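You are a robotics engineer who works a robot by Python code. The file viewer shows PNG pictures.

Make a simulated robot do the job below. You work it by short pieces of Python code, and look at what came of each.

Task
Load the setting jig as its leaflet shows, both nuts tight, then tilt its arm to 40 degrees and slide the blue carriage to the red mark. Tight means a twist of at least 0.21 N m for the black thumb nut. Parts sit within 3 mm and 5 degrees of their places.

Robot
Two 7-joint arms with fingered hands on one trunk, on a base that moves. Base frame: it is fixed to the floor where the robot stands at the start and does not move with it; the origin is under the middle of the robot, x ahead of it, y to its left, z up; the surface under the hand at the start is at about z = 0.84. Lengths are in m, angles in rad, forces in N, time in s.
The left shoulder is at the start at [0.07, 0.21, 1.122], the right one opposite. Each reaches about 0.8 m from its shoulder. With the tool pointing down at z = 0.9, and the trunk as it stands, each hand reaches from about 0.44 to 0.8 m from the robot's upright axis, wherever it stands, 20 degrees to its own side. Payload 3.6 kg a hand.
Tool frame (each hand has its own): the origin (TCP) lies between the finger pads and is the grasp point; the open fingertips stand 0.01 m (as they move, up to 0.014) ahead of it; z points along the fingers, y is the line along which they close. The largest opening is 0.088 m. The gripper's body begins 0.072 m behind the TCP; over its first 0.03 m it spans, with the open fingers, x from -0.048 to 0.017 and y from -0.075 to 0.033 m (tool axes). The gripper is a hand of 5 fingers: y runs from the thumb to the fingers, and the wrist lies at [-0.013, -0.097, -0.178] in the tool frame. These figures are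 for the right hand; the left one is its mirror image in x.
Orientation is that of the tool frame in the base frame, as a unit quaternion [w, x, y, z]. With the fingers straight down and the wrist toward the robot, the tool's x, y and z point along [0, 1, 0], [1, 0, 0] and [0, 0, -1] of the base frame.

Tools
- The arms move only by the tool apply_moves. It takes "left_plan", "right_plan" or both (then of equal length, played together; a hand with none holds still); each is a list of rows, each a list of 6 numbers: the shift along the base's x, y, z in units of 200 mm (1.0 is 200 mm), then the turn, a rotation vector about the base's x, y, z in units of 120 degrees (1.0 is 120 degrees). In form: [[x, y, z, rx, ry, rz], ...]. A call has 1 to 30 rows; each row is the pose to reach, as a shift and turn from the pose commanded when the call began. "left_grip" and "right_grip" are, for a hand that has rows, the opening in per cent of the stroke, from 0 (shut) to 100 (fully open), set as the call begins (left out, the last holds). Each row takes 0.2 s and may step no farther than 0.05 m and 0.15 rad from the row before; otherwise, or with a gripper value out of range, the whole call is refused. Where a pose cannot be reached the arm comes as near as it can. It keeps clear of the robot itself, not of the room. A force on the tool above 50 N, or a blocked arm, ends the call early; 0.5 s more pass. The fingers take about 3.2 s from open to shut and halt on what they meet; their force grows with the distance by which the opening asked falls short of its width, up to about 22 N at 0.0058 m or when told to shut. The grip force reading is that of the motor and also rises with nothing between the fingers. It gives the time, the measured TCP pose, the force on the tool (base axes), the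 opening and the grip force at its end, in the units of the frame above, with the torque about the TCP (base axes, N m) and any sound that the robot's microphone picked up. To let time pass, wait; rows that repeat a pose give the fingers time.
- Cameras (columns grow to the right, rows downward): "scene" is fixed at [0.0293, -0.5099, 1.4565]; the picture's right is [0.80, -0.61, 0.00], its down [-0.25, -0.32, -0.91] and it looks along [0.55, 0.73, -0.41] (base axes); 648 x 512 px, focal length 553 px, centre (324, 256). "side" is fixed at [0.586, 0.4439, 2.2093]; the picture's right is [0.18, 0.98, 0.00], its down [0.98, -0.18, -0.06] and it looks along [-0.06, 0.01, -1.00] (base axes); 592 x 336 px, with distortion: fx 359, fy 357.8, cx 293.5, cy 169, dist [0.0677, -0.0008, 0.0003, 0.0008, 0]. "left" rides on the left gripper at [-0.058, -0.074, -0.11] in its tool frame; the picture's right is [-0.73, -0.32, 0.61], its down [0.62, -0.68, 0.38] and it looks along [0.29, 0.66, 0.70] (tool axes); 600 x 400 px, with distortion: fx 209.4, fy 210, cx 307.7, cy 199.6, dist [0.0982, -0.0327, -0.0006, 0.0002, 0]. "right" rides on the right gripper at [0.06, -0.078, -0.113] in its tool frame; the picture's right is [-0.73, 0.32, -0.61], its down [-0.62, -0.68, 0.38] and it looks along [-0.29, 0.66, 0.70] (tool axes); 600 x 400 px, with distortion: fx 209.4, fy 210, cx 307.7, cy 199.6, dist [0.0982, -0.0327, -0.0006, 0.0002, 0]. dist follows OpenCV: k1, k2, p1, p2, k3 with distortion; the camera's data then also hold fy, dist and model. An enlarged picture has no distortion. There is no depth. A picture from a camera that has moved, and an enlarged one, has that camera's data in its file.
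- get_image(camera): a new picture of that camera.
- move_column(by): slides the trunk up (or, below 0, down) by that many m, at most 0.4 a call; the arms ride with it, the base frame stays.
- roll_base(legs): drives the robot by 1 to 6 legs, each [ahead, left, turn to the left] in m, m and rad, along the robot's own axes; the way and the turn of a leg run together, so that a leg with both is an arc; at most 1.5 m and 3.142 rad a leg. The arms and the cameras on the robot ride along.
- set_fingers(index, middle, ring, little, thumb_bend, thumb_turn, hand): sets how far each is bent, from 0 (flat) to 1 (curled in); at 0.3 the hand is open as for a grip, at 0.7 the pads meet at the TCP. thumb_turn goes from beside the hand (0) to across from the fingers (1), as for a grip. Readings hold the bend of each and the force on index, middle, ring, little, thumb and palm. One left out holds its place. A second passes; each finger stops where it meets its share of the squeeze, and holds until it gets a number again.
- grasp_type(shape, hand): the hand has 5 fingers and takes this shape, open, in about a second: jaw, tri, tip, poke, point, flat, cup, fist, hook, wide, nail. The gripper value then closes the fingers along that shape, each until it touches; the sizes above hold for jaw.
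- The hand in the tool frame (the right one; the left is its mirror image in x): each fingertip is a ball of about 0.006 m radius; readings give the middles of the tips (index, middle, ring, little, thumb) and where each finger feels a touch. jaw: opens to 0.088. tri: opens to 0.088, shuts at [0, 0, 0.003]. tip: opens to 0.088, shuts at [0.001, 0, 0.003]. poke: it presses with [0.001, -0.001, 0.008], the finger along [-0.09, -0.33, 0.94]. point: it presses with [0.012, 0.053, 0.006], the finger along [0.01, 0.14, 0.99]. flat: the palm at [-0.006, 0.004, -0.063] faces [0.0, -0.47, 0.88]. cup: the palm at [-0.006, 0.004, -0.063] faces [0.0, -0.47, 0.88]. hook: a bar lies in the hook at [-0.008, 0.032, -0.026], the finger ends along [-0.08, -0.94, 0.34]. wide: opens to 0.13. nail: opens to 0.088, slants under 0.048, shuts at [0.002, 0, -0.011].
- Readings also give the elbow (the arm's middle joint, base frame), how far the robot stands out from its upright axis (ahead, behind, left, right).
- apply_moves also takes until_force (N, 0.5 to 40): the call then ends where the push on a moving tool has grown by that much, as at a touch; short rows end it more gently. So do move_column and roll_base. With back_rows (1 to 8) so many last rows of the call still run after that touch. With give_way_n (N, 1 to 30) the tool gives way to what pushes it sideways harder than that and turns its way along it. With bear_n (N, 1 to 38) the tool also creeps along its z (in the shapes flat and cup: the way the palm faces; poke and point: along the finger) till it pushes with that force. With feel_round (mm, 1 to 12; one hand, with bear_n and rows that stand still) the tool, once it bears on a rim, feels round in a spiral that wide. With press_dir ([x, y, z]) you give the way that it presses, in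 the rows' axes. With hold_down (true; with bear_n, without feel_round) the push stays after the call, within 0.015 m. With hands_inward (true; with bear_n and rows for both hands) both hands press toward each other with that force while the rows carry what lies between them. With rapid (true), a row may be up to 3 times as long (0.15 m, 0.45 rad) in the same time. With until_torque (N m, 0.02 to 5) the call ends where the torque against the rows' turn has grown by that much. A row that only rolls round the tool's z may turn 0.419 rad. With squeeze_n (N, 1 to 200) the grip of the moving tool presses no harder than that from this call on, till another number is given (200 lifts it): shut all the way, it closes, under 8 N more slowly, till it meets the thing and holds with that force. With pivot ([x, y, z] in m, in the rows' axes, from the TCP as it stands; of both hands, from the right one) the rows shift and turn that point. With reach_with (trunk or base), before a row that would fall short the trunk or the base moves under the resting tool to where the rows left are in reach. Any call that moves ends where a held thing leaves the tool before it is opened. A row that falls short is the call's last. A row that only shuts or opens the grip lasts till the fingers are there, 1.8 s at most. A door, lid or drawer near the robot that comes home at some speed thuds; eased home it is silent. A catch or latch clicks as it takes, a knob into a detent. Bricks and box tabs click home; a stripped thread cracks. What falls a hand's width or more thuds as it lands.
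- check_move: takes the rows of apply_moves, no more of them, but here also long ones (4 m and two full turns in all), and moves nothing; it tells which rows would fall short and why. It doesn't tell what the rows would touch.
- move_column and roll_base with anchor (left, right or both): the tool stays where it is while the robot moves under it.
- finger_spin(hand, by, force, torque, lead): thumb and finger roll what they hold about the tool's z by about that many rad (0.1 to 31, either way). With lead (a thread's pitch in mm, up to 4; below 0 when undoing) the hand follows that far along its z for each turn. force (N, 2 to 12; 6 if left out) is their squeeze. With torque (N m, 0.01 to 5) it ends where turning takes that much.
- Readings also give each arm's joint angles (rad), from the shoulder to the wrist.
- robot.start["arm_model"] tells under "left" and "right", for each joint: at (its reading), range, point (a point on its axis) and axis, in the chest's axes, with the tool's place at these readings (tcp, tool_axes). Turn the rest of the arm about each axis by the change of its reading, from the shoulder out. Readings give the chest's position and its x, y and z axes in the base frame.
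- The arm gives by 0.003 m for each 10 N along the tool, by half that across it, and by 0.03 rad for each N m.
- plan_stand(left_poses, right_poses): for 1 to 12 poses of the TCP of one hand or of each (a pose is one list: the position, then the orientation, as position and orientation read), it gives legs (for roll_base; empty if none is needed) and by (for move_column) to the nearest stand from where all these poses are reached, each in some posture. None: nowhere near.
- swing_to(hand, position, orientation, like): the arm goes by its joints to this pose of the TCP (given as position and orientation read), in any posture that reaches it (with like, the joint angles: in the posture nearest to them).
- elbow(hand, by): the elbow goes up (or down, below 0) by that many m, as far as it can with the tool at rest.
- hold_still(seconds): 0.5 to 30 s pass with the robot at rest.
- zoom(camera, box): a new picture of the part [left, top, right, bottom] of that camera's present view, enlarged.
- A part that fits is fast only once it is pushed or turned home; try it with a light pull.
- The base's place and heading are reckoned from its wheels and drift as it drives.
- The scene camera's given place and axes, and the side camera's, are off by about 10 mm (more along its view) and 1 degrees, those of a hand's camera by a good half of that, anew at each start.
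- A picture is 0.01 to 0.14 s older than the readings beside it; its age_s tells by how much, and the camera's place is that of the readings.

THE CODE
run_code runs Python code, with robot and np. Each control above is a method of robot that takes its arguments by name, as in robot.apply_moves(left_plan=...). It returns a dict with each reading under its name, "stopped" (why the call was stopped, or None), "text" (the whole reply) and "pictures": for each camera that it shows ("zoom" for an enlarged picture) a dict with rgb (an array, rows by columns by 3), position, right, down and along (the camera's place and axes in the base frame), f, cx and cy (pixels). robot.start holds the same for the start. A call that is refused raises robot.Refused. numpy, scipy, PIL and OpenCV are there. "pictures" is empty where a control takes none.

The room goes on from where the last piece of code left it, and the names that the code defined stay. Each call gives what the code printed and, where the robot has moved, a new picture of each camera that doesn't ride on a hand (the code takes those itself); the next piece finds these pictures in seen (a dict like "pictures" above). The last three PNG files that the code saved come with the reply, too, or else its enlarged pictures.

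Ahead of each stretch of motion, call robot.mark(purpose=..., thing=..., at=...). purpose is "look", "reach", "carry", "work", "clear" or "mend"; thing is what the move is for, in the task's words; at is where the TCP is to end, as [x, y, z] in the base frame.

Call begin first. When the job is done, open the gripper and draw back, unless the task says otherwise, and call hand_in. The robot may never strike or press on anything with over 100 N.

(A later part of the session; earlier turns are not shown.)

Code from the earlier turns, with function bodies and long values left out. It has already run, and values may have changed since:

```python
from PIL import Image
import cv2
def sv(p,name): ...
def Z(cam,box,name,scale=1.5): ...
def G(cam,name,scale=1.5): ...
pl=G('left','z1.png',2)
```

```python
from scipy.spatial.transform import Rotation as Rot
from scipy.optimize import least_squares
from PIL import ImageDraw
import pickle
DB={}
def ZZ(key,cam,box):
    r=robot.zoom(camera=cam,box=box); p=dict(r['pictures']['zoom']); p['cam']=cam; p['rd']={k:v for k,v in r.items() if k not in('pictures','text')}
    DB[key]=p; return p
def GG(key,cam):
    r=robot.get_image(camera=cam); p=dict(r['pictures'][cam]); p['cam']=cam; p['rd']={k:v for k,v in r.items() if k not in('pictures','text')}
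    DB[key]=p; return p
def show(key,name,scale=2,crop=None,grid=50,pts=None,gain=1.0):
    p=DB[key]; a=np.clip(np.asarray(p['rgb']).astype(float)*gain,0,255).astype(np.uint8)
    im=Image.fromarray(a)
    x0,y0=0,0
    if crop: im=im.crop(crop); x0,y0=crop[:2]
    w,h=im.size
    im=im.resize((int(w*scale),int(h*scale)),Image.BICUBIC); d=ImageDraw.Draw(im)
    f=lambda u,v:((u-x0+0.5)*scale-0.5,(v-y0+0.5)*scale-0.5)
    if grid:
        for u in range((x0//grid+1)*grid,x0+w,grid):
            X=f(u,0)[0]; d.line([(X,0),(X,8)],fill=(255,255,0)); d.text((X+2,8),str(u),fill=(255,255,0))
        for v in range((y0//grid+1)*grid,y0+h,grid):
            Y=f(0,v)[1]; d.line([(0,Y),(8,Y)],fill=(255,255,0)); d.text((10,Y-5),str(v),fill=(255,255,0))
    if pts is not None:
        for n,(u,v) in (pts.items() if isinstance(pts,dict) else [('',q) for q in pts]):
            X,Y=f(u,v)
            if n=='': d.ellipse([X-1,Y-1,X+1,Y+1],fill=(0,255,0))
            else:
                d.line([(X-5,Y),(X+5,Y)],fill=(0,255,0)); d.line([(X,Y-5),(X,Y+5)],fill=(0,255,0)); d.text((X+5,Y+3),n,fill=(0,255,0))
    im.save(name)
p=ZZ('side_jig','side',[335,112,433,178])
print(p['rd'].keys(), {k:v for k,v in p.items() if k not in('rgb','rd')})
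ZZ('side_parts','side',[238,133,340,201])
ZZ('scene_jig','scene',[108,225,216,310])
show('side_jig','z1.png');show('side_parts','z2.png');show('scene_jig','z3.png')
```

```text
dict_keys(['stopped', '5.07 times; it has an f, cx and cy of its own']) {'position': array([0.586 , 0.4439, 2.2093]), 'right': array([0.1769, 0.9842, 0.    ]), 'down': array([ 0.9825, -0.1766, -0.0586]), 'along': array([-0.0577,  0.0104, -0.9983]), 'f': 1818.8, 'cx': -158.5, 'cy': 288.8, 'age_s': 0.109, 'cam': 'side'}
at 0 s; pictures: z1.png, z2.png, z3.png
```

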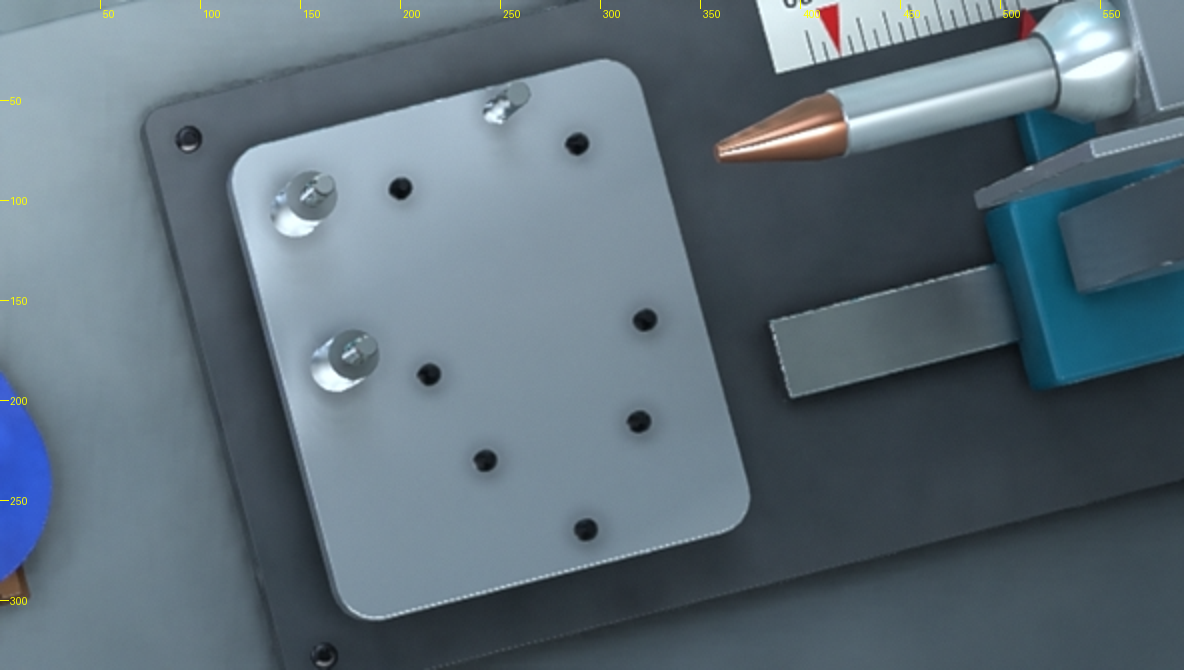

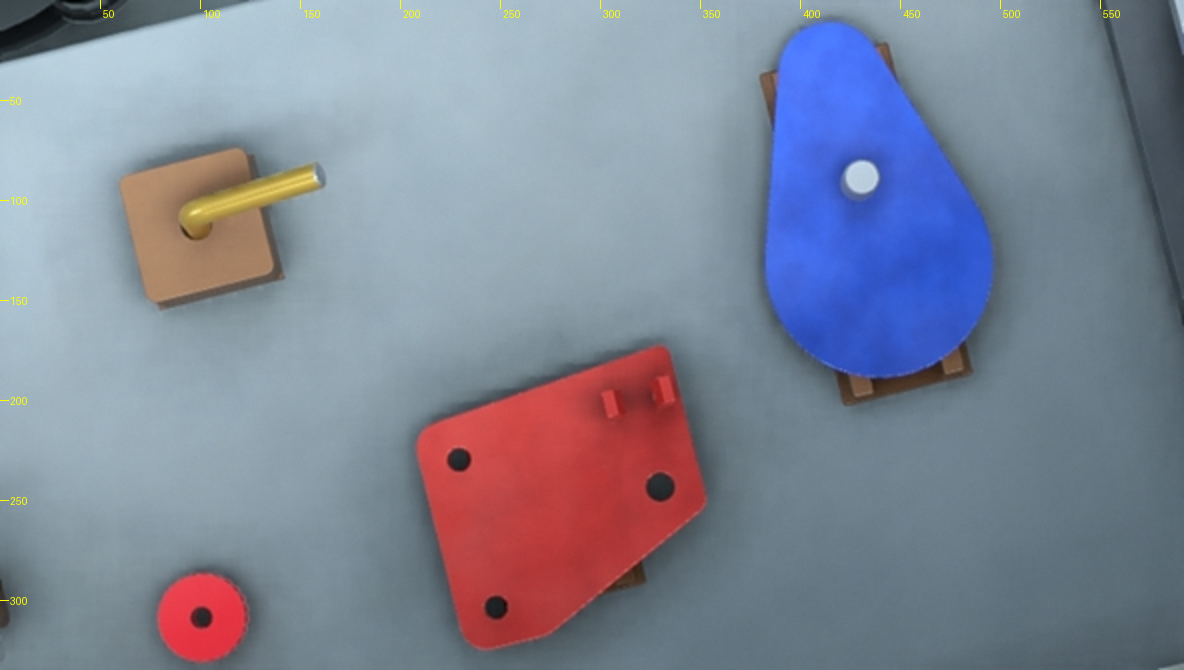

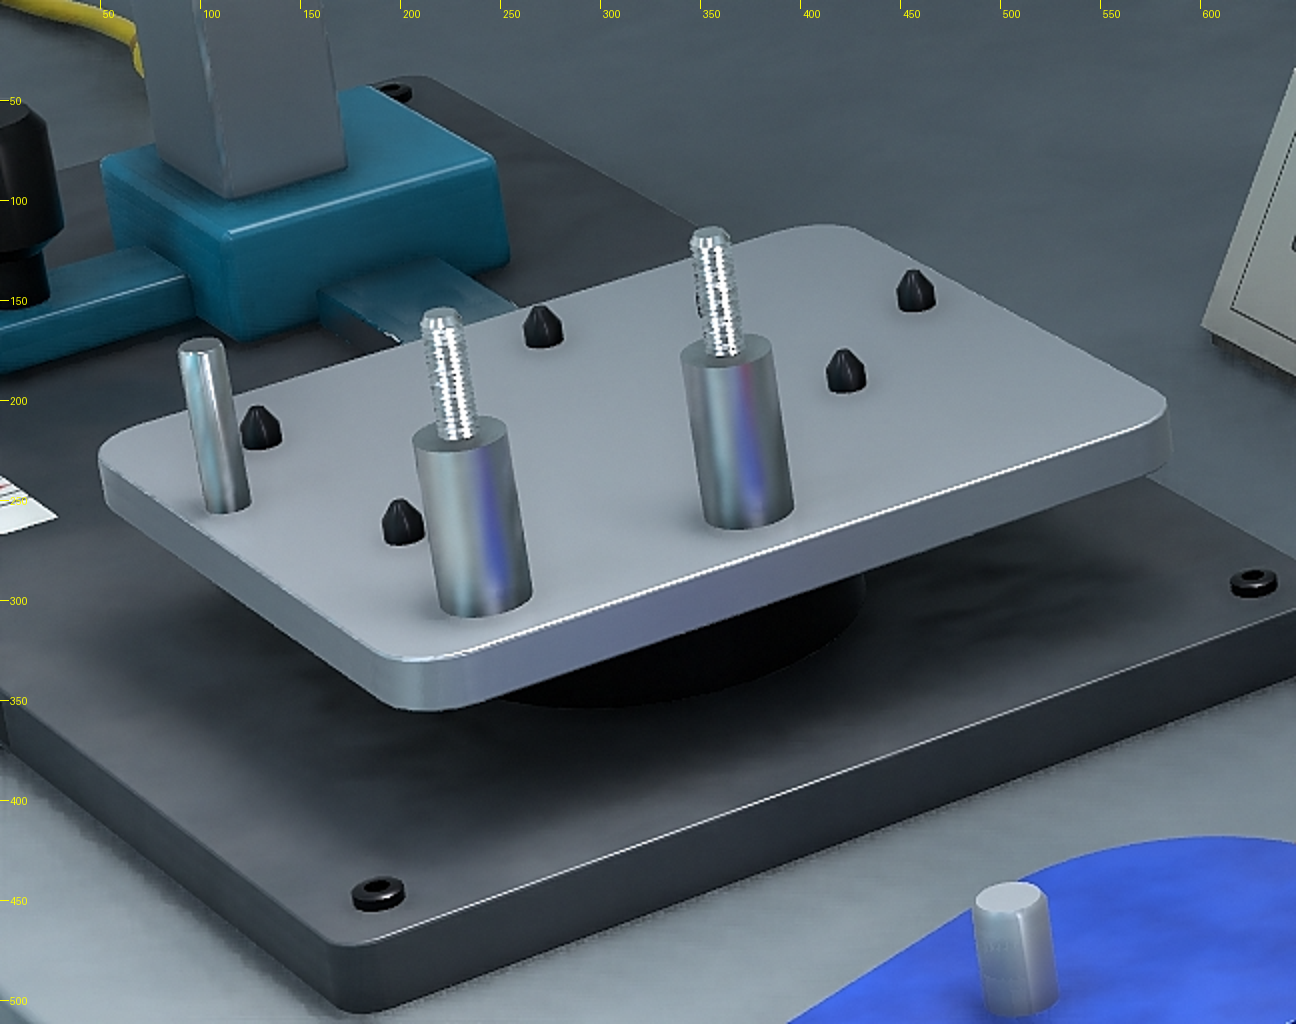

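```python
ZZ('scene_parts','scene',[160,280,300,385])
ZZ('L0_parts','left',[310,155,500,295])
ZZ('L0_jig','left',[225,265,345,365])
show('scene_parts','z1.png');show('L0_parts','z2.png');show('L0_jig','z3.png')
```

```text
at 0 s; pictures: z1.png, z2.png, z3.png
```

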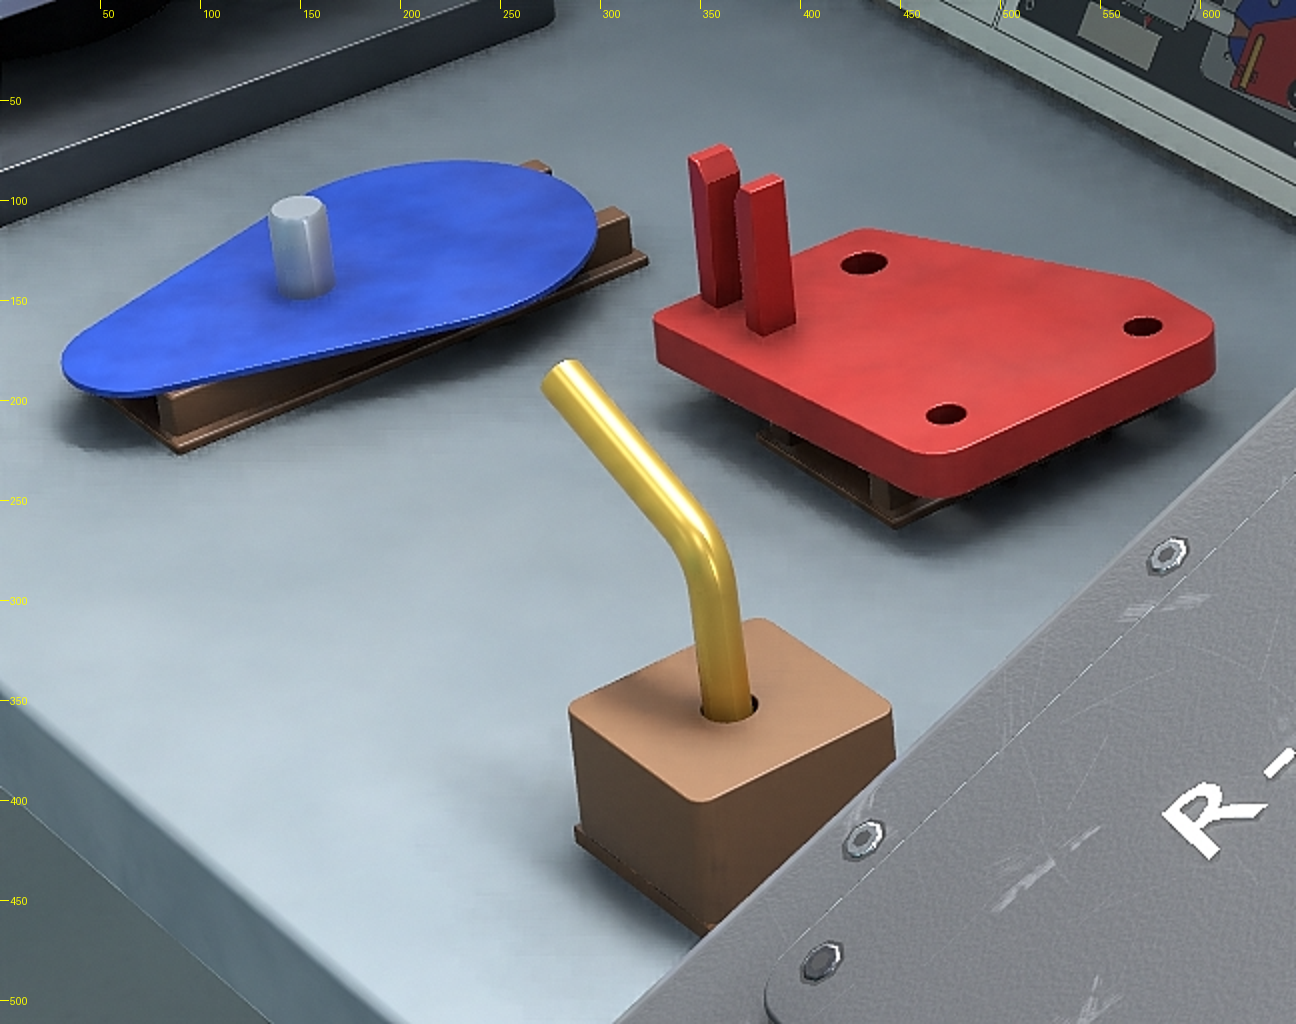

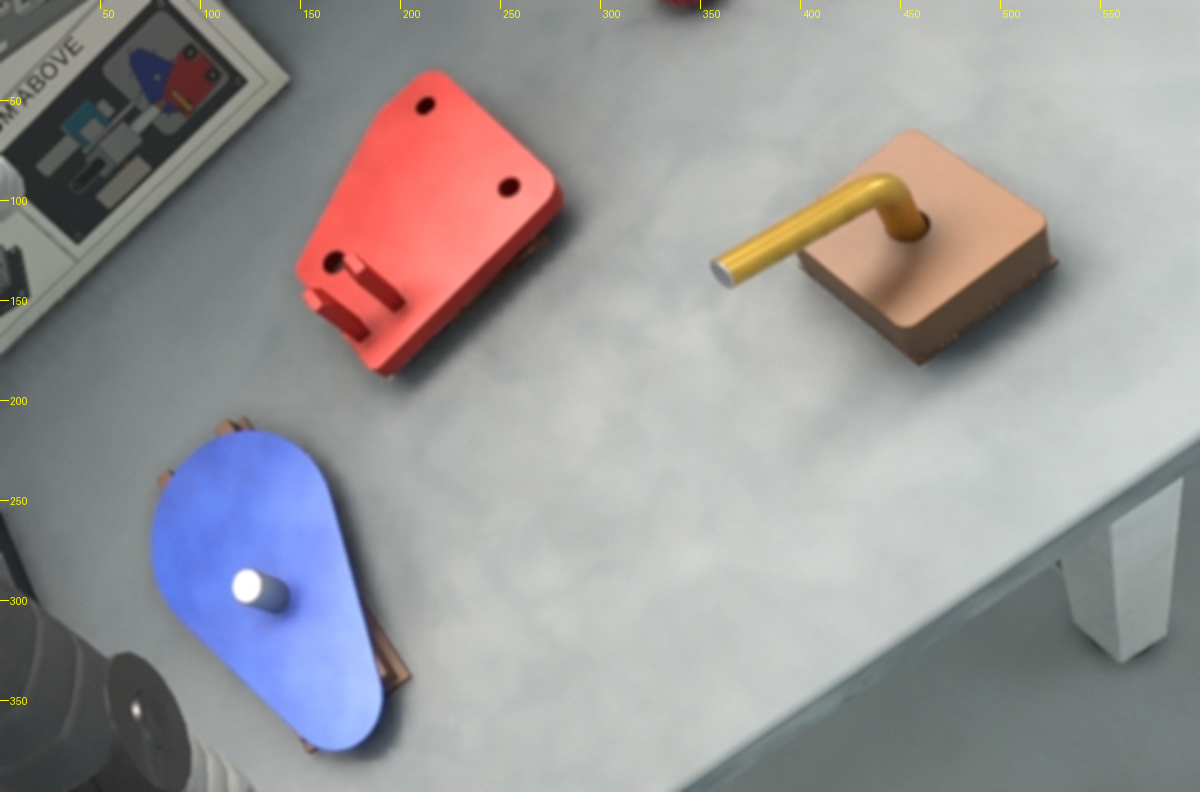

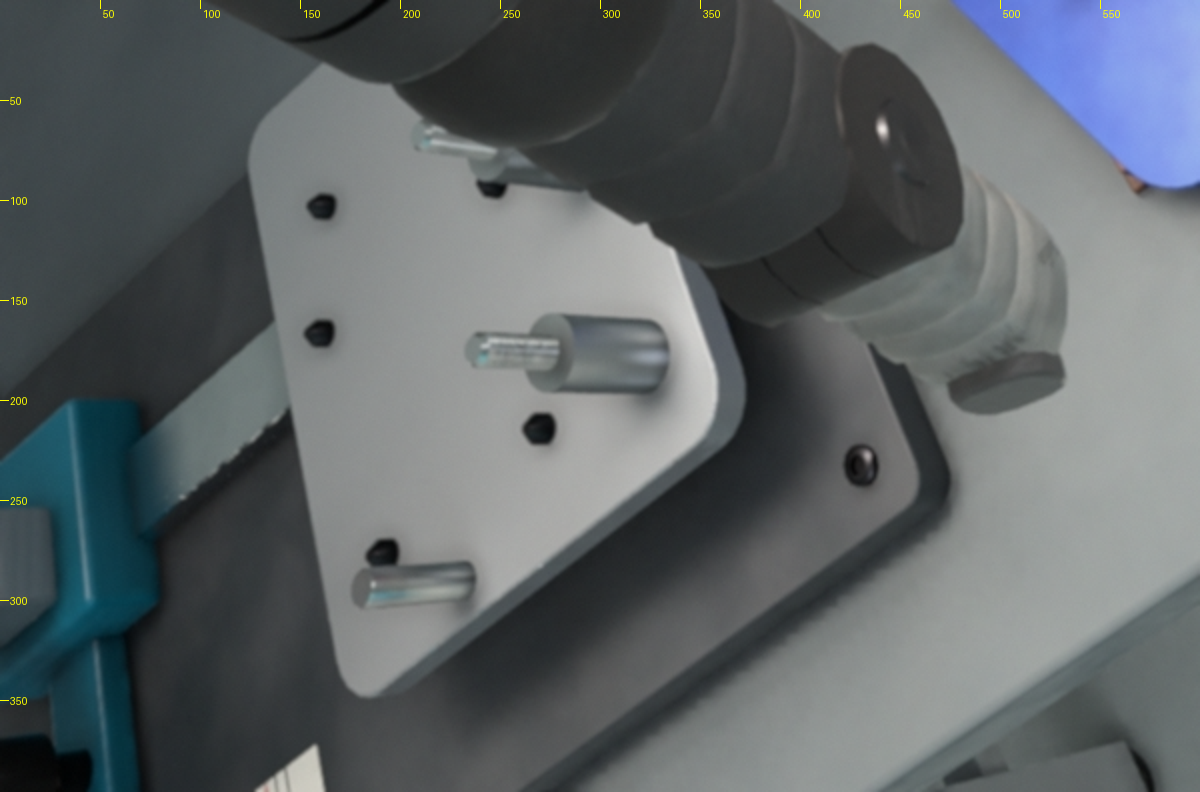

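```python
ZZ('scene_nuts','scene',[440,320,580,420])
ZZ('side_nuts','side',[135,212,295,302])
ZZ('R0_nuts','right',[150,85,380,275])
show('scene_nuts','z1.png',gain=1.5);show('side_nuts','z2.png',gain=1.5);show('R0_nuts','z3.png',gain=1.5)
```

```text
at 0 s; pictures: z1.png, z2.png, z3.png
```

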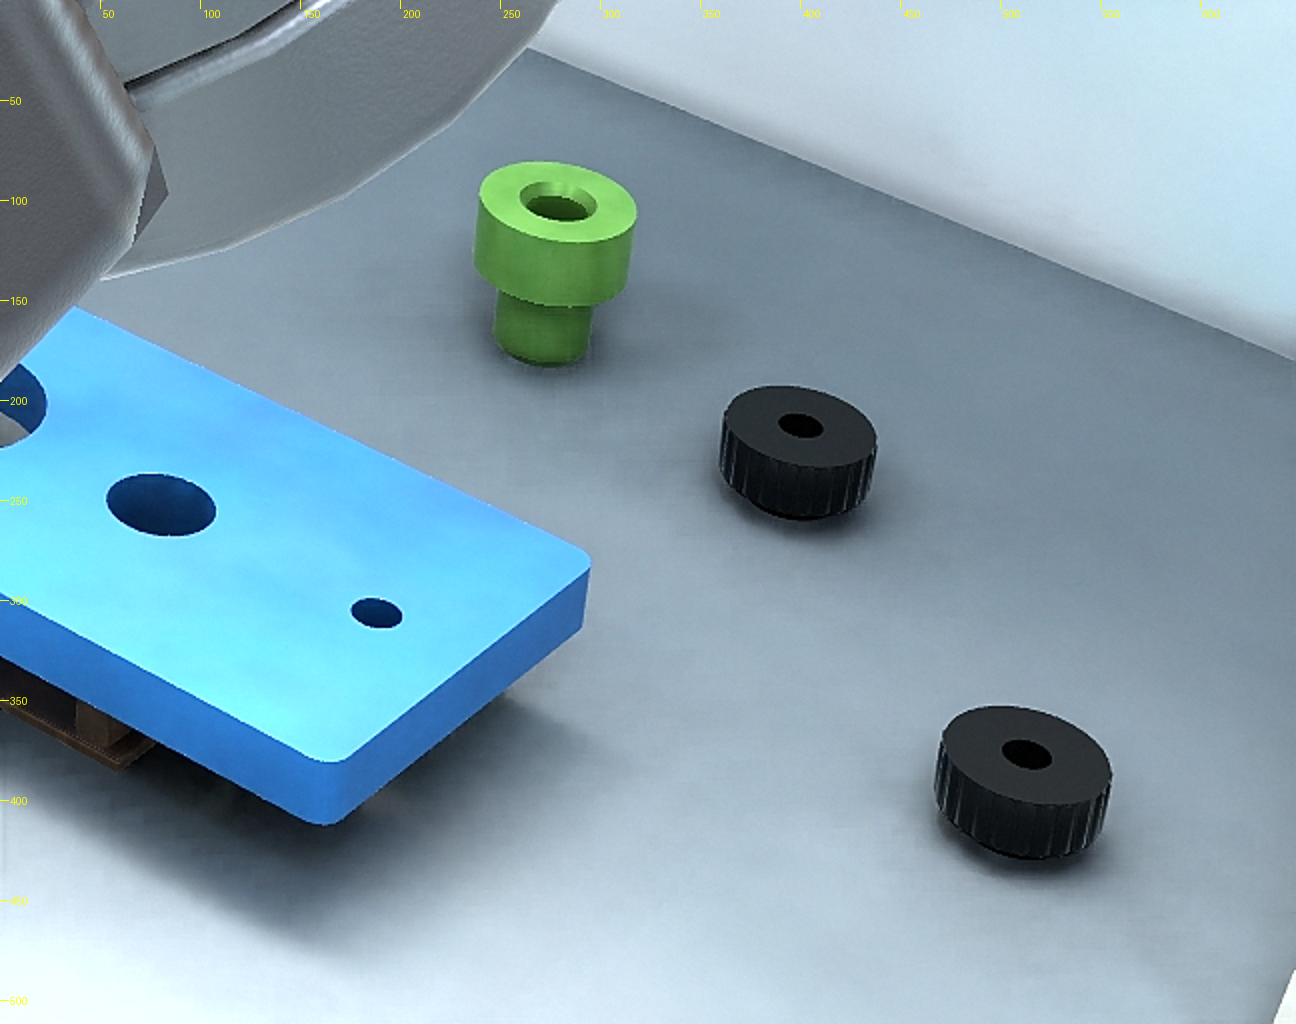

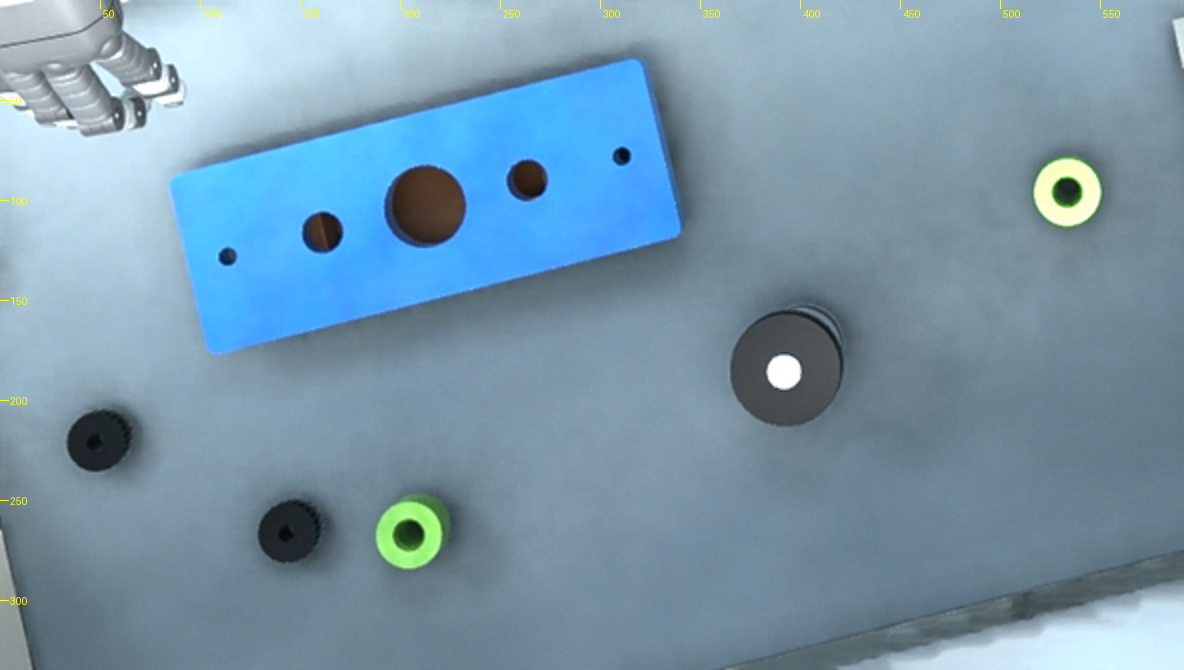

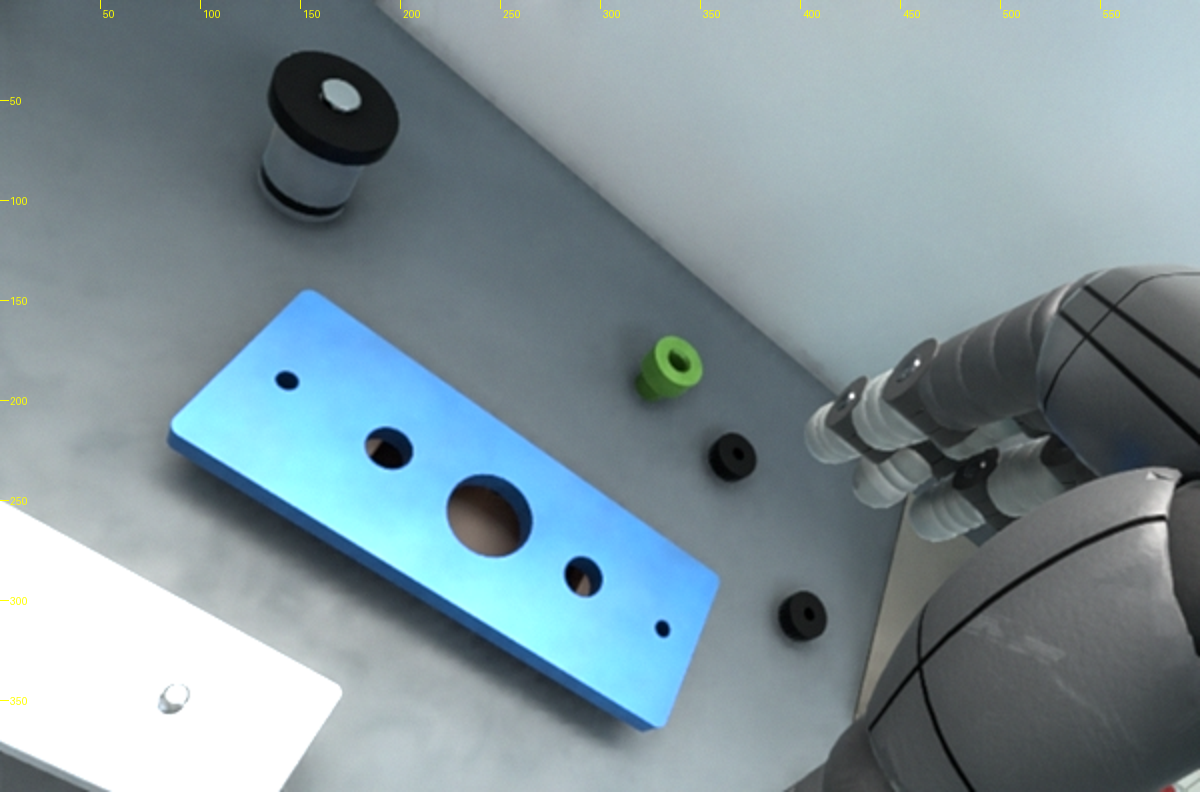

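```python
ZZ('L0_mid','left',[330,0,570,170])
ZZ('R0_mid','right',[0,40,260,280])
ZZ('side_mid','side',[180,175,300,245])
show('L0_mid','z1.png',gain=1.2);show('R0_mid','z2.png',gain=1.0);show('side_mid','z3.png',gain=1.2)
```

```text
at 0 s; pictures: z1.png, z2.png, z3.png
```

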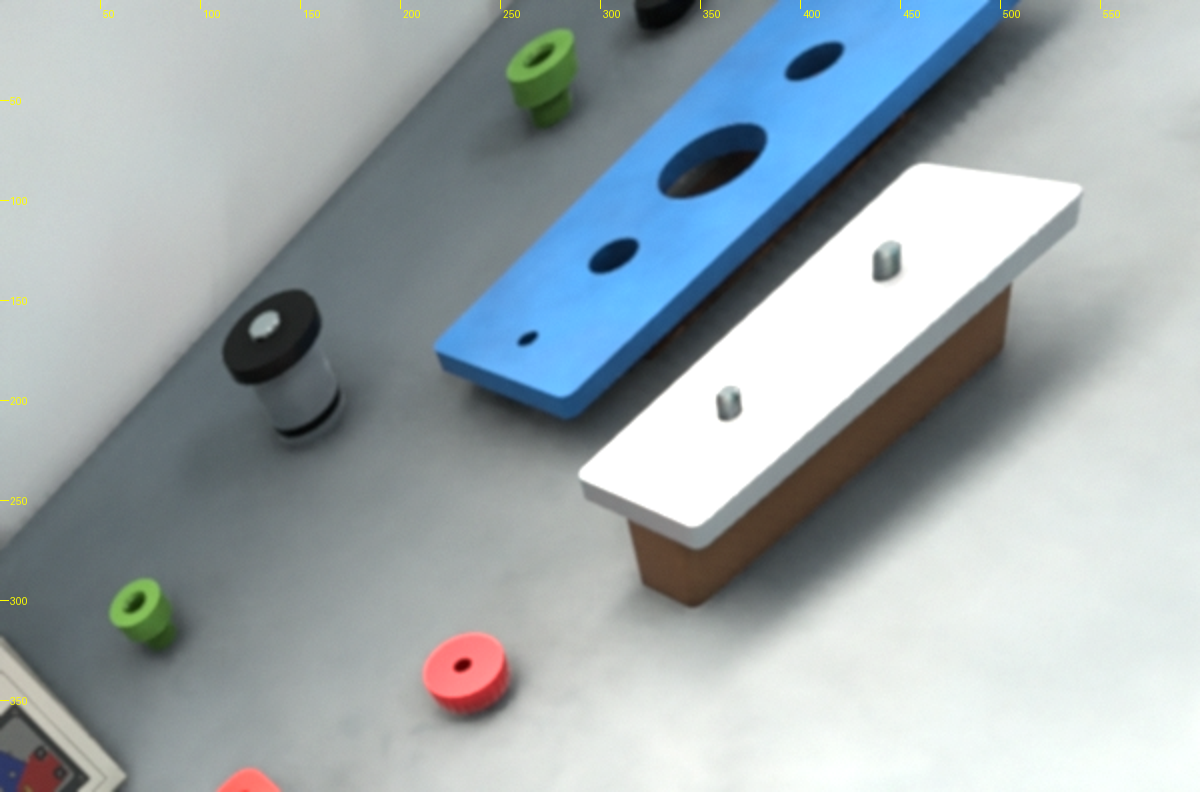

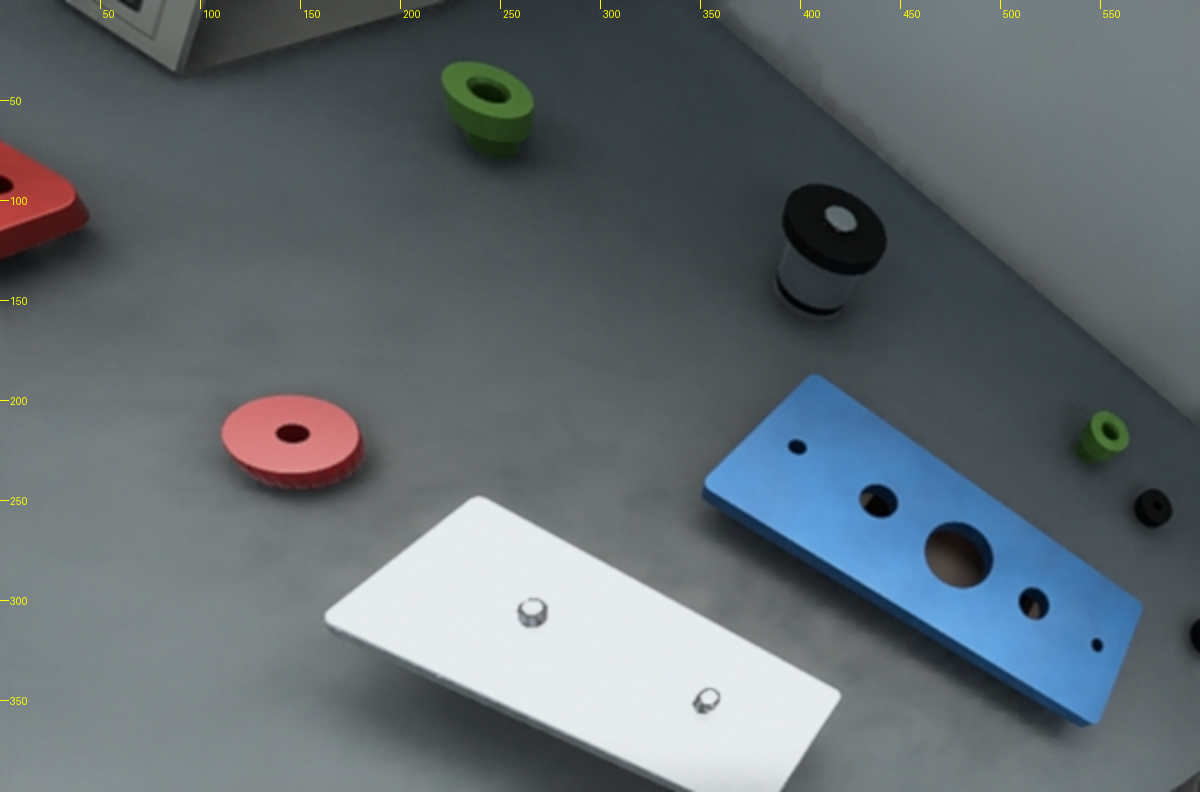

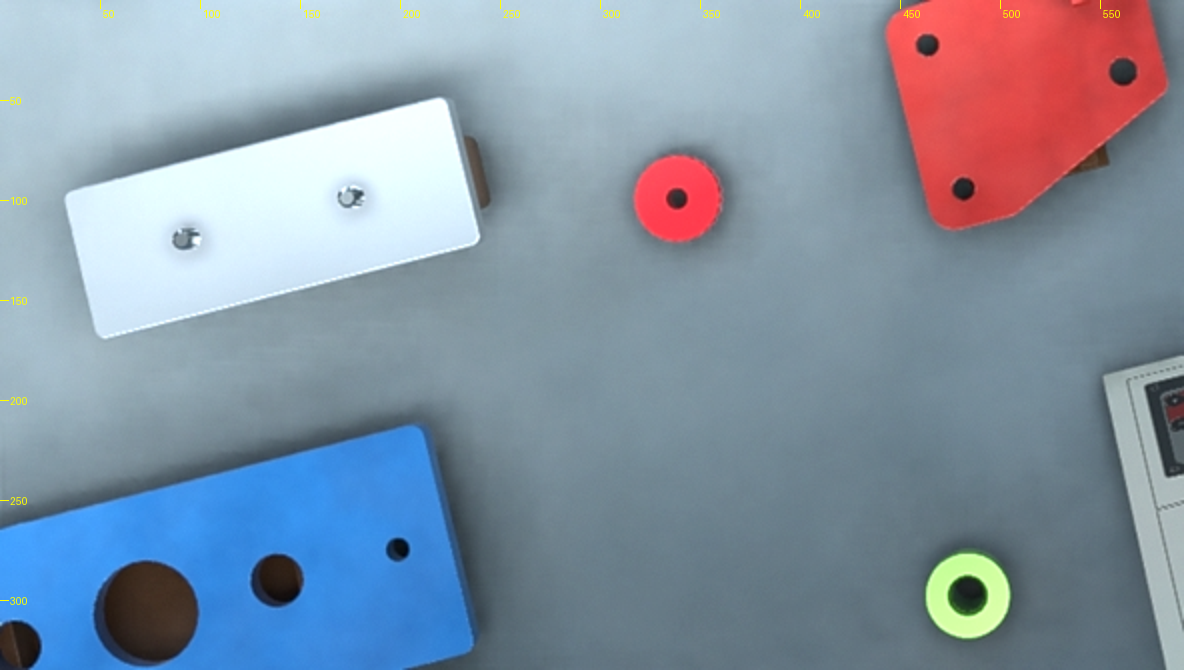

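```python
OBS=[]
def ob(key,d,scale=2,off=(0,0),sig=1.0):
    for n,(X,Y) in d.items():
        OBS[:]=[o for o in OBS if not(o[0]==key and o[1]==n)]
        OBS.append((key,n,(X+0.5)/scale+off[0],(Y+0.5)/scale+off[1],sig))
ob('side_jig',dict(s1=(323,185),s2=(366,345),post=(518,93),b1=(189,138),b2=(324,655),sh1=(311,194),sh2=(353,354)))
ob('scene_jig',dict(s1=(441,314),s2=(710,232),post=(200,345),b1=(378,887),b2=(1253,577),sh1=(460,434),sh2=(726,350),knob=(1009,894)))
ob('L0_jig',dict(s1=(474,350),post=(362,587),b1=(859,465)))
ob('side_parts',dict(knob=(862,176),h1=(458,459),h2=(496,607),h3=(660,486),rd=(201,617),pinend=(319,175)))
ob('scene_parts',dict(knob=(297,207),h1=(945,413),h2=(1142,326),h3=(863,263)))
ob('L0_parts',dict(knob=(246,585),h1=(508,187),h2=(425,105),h3=(334,262),pinend=(722,273)))
ob('scene_nuts',dict(n1=(1026,754),n2=(800,425),g1=(558,201),bp1=(376,612),bp2=(161,504)))
ob('side_nuts',dict(n1=(95,441),n2=(286,533),g1=(409,535),bp1=(227,256),bp2=(322,232),bp3=(425,205),bp4=(527,179),bp5=(621,156),dm=(784,371),g2=(1067,192)))
ob('R0_nuts',dict(n1=(809,613),n2=(738,453),g1=(679,361),bp1=(662,628),bp2=(583,576),bp3=(489,515),bp4=(388,447),bp5=(287,380),dm=(341,94)))
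ob('L0_mid',dict(g1=(540,55),bp2=(814,61),bp3=(712,161),bp4=(613,255),bp5=(527,338),dm=(263,323),g2=(135,602),rd=(462,664)))
ob('R0_mid',dict(g2=(488,90),rd=(292,433)))
CAMS=['scene','side','left','right']
COR={c:np.zeros(6) for c in CAMS}
def camRT(p,cor=None):
    c=(cor or COR)[p['cam']]
    R=np.array([p['right'],p['down'],p['along']]).T
    U,_,Vt=np.linalg.svd(R);R=U@Vt
    T=np.array(p['position'])+R@c[:3]; R=R@Rot.from_rotvec(c[3:]).as_matrix()
    st=p.get('stand',0)
    if st and p['cam'] in('left','right'):
        s=(cor or COR)['st%d'%st]; Rz=Rot.from_rotvec(s[3:]).as_matrix(); c0=STC[st]
        T=Rz@(T-c0)+c0+s[:3]; R=Rz@R
    return R,T
STC={}
def proj(p,X,cor=None,RT=None):
    if isinstance(p,str): p=DB[p]
    R,T=RT or camRT(p,cor); q=(np.asarray(X)-T)@R
    x=q[...,0]/q[...,2];y=q[...,1]/q[...,2]
    if 'dist' in p and p['dist'] is not None:
        k1,k2,p1,p2,k3=p['dist'];r2=x*x+y*y;k=1+k1*r2+k2*r2**2+k3*r2**3
        x,y=x*k+2*p1*x*y+p2*(r2+2*x*x),y*k+p1*(r2+2*y*y)+2*p2*x*y
    return np.stack([p['f']*x+p['cx'],p.get('fy',p['f'])*y+p['cy']],-1)
def ray(p,u,v):
    if isinstance(p,str): p=DB[p]
    R,T=camRT(p); x=(u-p['cx'])/p['f'];y=(v-p['cy'])/p.get('fy',p['f'])
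    if 'dist' in p and p['dist'] is not None:
        x,y=cv2.undistortPoints(np.array([[[x,y]]],float),np.eye(3),np.array(p['dist']))[0,0]
    d=R@np.array([x,y,1.]); return T,d/np.linalg.norm(d)
def onz(key,X,Y,z,scale=2,off=(0,0)):
    T,d=ray(key,(X+.5)/scale+off[0],(Y+.5)/scale+off[1]); return T+d*(z-T[2])/d[2]
def tri_rays(rs):
    A=np.zeros((3,3));b=np.zeros(3)
    for T,d in rs: M=np.eye(3)-np.outer(d,d);A+=M;b+=M@T
    X=np.linalg.solve(A,b); return X,[float(np.linalg.norm(np.cross(X-T,d))) for T,d in rs]
def tri(*a,scale=2):
    return tri_rays([ray(k,(X+.5)/scale,(Y+.5)/scale) for k,X,Y in a])
PT={}
EQZ=[['s1','s2'],['sh1','sh2','post'],['b1','b2'],['h1','h2','h3'],['n1','n2'],['g1','g2'],['bp1','bp2','bp3','bp4','bp5']]
EQXY=[['s1','sh1'],['s2','sh2']]
KNOWN={}
def BA(verbose=True):
    cnt={}
    for o in OBS: cnt[o[1]]=cnt.get(o[1],0)+1
    names=[n for n in cnt if cnt[n]>=2 or n in KNOWN]
    obs=[o for o in OBS if o[1] in names]
    X0=[KNOWN[n][0] if n in KNOWN else tri_rays([ray(o[0],o[2],o[3]) for o in obs if o[1]==n])[0] for n in names]
    cs=list(COR.keys()); nc=len(cs)
    x0=np.concatenate([COR[c] for c in cs]+X0)
    keys=set(o[0] for o in obs)
    def un(x): return {c:x[6*i:6*i+6] for i,c in enumerate(cs)},{n:x[6*nc+3*i:6*nc+3*i+3] for i,n in enumerate(names)}
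    def res(x):
        cor,P=un(x); r=[]; RT={k:camRT(DB[k],cor) for k in keys}
        for k,n,u,v,s in obs:
            p=DB[k]; dist=np.linalg.norm(P[n]-RT[k][1]); mmpx=dist/p['f']
            sg=np.hypot(0.6*s,(0.0004 if p['cam'] in('left','right') else 0.0002)/mmpx)
            r+=list((proj(p,P[n],RT=RT[k])-[u,v])/sg)
        for c in cs:
            if c.startswith('st'): r+=list(cor[c]/np.array([.02,.02,.001,.002,.002,.03])); continue
            f=1 if c in('scene','side') else 0.55
            r+=list(cor[c][:3]/(np.array([.007,.007,.012])*f))+list(cor[c][3:]/(0.012*f))
        for g in EQZ:
            g=[n for n in g if n in P]
            for n in g[1:]: r.append((P[n][2]-P[g[0]][2])/0.0003)
        for g in EQXY:
            g=[n for n in g if n in P]
            for n in g[1:]: r+=list((P[n][:2]-P[g[0]][:2])/0.0002)
        for n,(X,s) in KNOWN.items():
            if n in P: r+=list((P[n]-X)/s)
        return np.array(r)
    s=least_squares(res,x0,x_scale=0.001,loss='soft_l1',f_scale=2)
    cor,P=un(s.x); COR.update({c:v.copy() for c,v in cor.items()}); PT.update({n:v.copy() for n,v in P.items()})
    C=np.linalg.inv(s.jac.T@s.jac); sd=np.sqrt(np.diag(C))
    if verbose:
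        np.set_printoptions(precision=4,suppress=True,linewidth=150)
        for i,c in enumerate(cs): print(c,COR[c],sd[6*i:6*i+6])
        for i,n in enumerate(names): print(n,P[n],sd[6*nc+3*i:6*nc+3*i+3])
        r=res(s.x)
        print('rms',np.sqrt(np.mean(r[:2*len(obs)]**2)))
        for i,o in enumerate(obs):
            if np.abs(r[2*i:2*i+2]).max()>2: print('  big',o[0],o[1],r[2*i:2*i+2])
BA()
```

```text
scene [-0.0056 -0.0042 -0.009   0.0049  0.0103  0.0254] [0.0048 0.0044 0.0075 0.0025 0.004  0.0025]
side [ 0.0027  0.0018 -0.0005 -0.0069 -0.0028 -0.0016] [0.0049 0.0052 0.0082 0.004  0.0036 0.004 ]
left [ 0.0032 -0.0024 -0.011  -0.0052 -0.0076  0.0033] [0.0031 0.0032 0.0047 0.0037 0.0038 0.0032]
right [-0.0033 -0.0024  0.0077 -0.0016  0.0027 -0.0045] [0.0032 0.0031 0.0048 0.0046 0.0039 0.0037]
s1 [0.4284 0.6969 0.9567] [0.0046 0.005  0.0054]
s2 [0.4864 0.7012 0.9568] [0.0048 0.0051 0.0055]
post [0.4052 0.7758 0.9307] [0.0048 0.0056 0.0056]
b1 [0.3892 0.671  0.8533] [0.0046 0.005  0.0061]
b2 [0.589  0.6853 0.8534] [0.0052 0.0051 0.0061]
sh1 [0.4283 0.6969 0.9307] [0.0046 0.005  0.0056]
sh2 [0.4864 0.7012 0.9308] [0.0048 0.0051 0.0056]
knob [0.4683 0.5514 0.8728] [0.0045 0.0042 0.0059]
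h1 [0.5467 0.3813 0.8608] [0.0046 0.0034 0.0059]
h2 [0.6048 0.3855 0.8608] [0.0048 0.0035 0.0059]
h3 [0.5703 0.4552 0.8608] [0.0048 0.0037 0.0059]
rd [0.5888 0.2733 0.8552] [0.0047 0.0032 0.006 ]
pinend [0.4375 0.3519 0.9252] [0.0041 0.0032 0.0056]
n1 [ 0.7988 -0.1411  0.8523] [0.0058 0.0048 0.006 ]
n2 [ 0.86   -0.0539  0.8523] [0.0062 0.0045 0.006 ]
g1 [0.8676 0.0121 0.8712] [0.0062 0.0041 0.0059]
bp1 [ 0.7177 -0.0537  0.8732] [0.0053 0.0042 0.0058]
bp2 [ 0.7143 -0.0058  0.8732] [0.0052 0.0039 0.0058]
bp3 [0.71   0.0464 0.8733] [0.0052 0.0037 0.0058]
bp4 [0.7066 0.0985 0.8733] [0.0052 0.0035 0.0058]
bp5 [0.7035 0.1462 0.8732] [0.0052 0.0034 0.0058]
dm [0.8152 0.2141 0.9084] [0.0058 0.0035 0.0057]
g2 [0.7594 0.3604 0.8712] [0.0056 0.0036 0.0059]
rms 0.3027585408322805
at 0 s; pictures: none, as the robot has not moved
```

```python
ZZ('side_base','side',[40,0,340,170])
ZZ('L0_floor','left',[280,170,600,400])
ZZ('scene_floor','scene',[0,200,360,512])
show('side_base','z1.png',gain=1.2);show('L0_floor','z2.png',gain=1.4);show('scene_floor','z3.png',gain=1.4)
```

```text
at 0 s; pictures: z1.png, z2.png, z3.png
```

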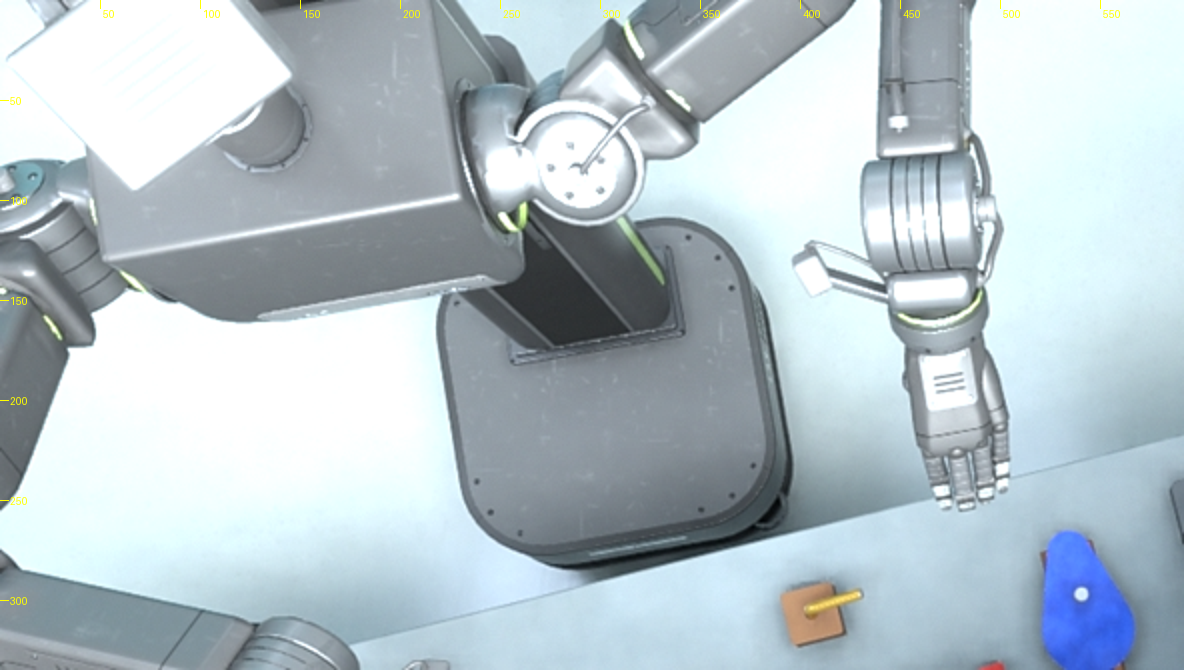

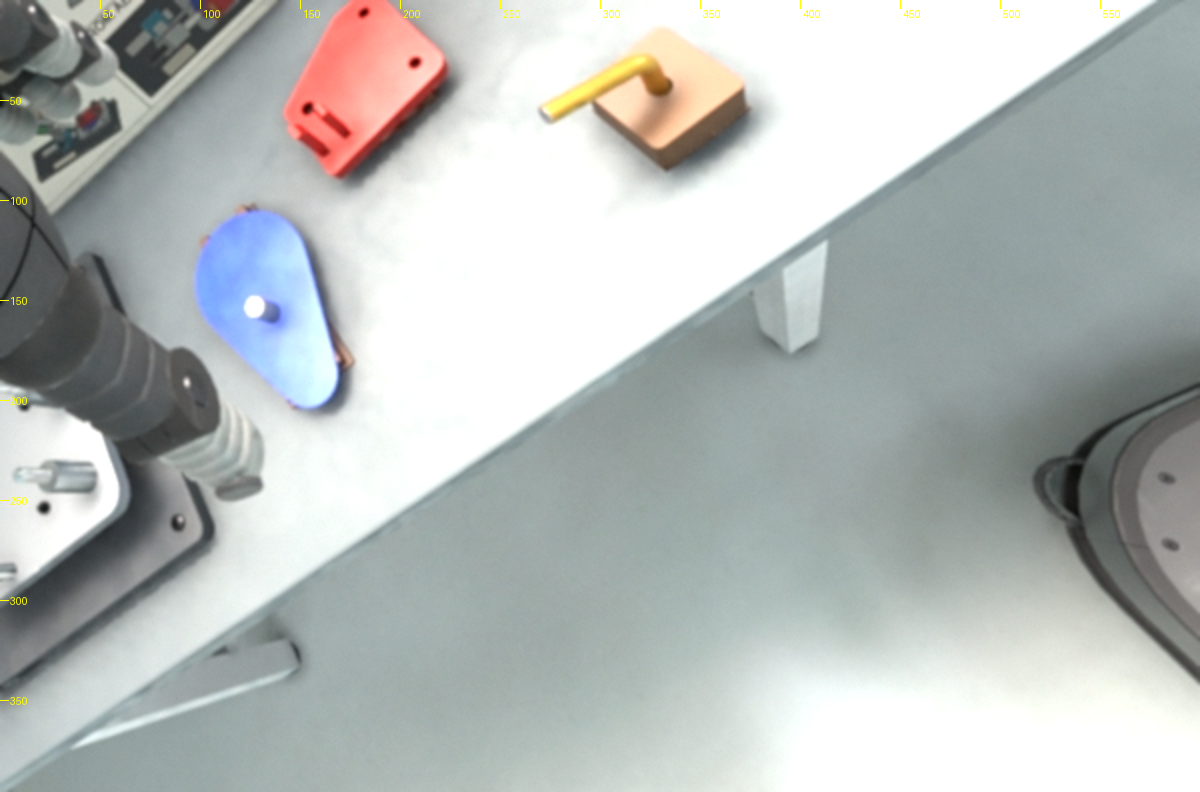

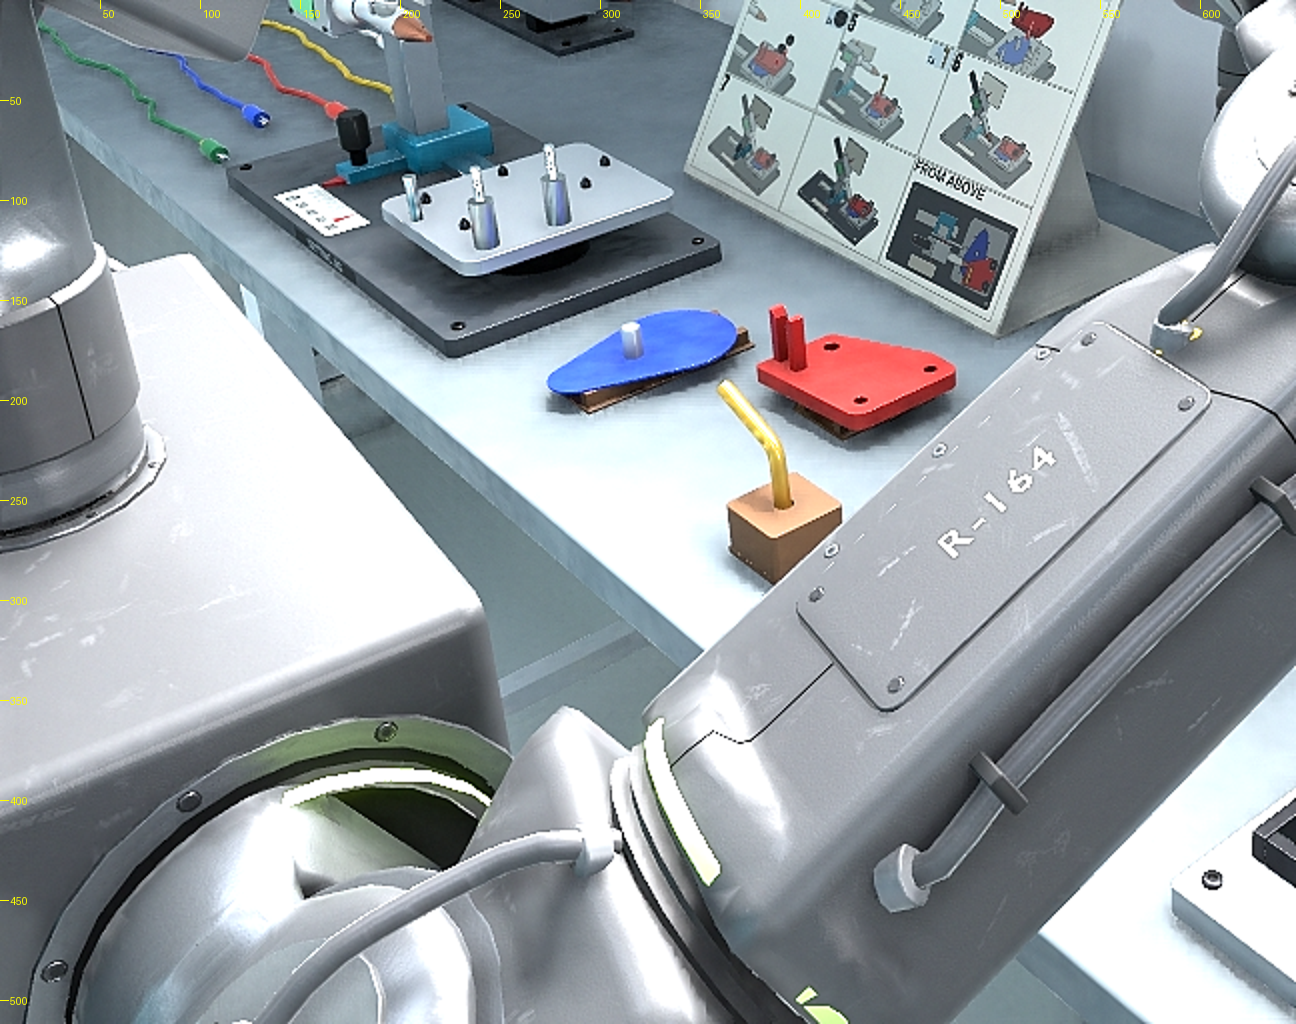

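```python
print('edge',onz('side_base',360,642,0.839),onz('side_base',1180,436,0.839))
print('leg1',onz('L0_floor',790,353,0.0),'leg2',onz('L0_floor',298,668,0.0),onz('L0_floor',290,640,0.0))
print('base corner',onz('L0_floor',1035,488,0.04),onz('L0_floor',1110,500,0.25))
print('chest',onz('side_base',465,200,1.2),onz('side_base',510,282,0.97),onz('side_base',240,320,0.97))
ZZ('side_arm','side',[390,92,500,162])
ZZ('scene_arm','scene',[78,148,158,268])
ZZ('L0_arm','left',[110,305,265,400])
show('side_arm','z1.png',gain=1.3);show('scene_arm','z2.png',gain=1.2);show('L0_arm','z3.png',gain=1.4)
```

```text
edge [ 0.3902 -0.1368  0.839 ] [0.3321 0.6753 0.839 ]
leg1 [0.4081 0.2652 0.    ] leg2 [0.3463 1.1083 0.    ] [0.3826 1.1036 0.    ]
base corner [0.2045 0.191  0.04  ] [0.1914 0.1906 0.25  ]
chest [0.1406 0.1399 1.2   ] [0.1183 0.0977 0.97  ] [ 0.1099 -0.1418  0.97  ]
at 0 s; pictures: z1.png, z2.png, z3.png
```

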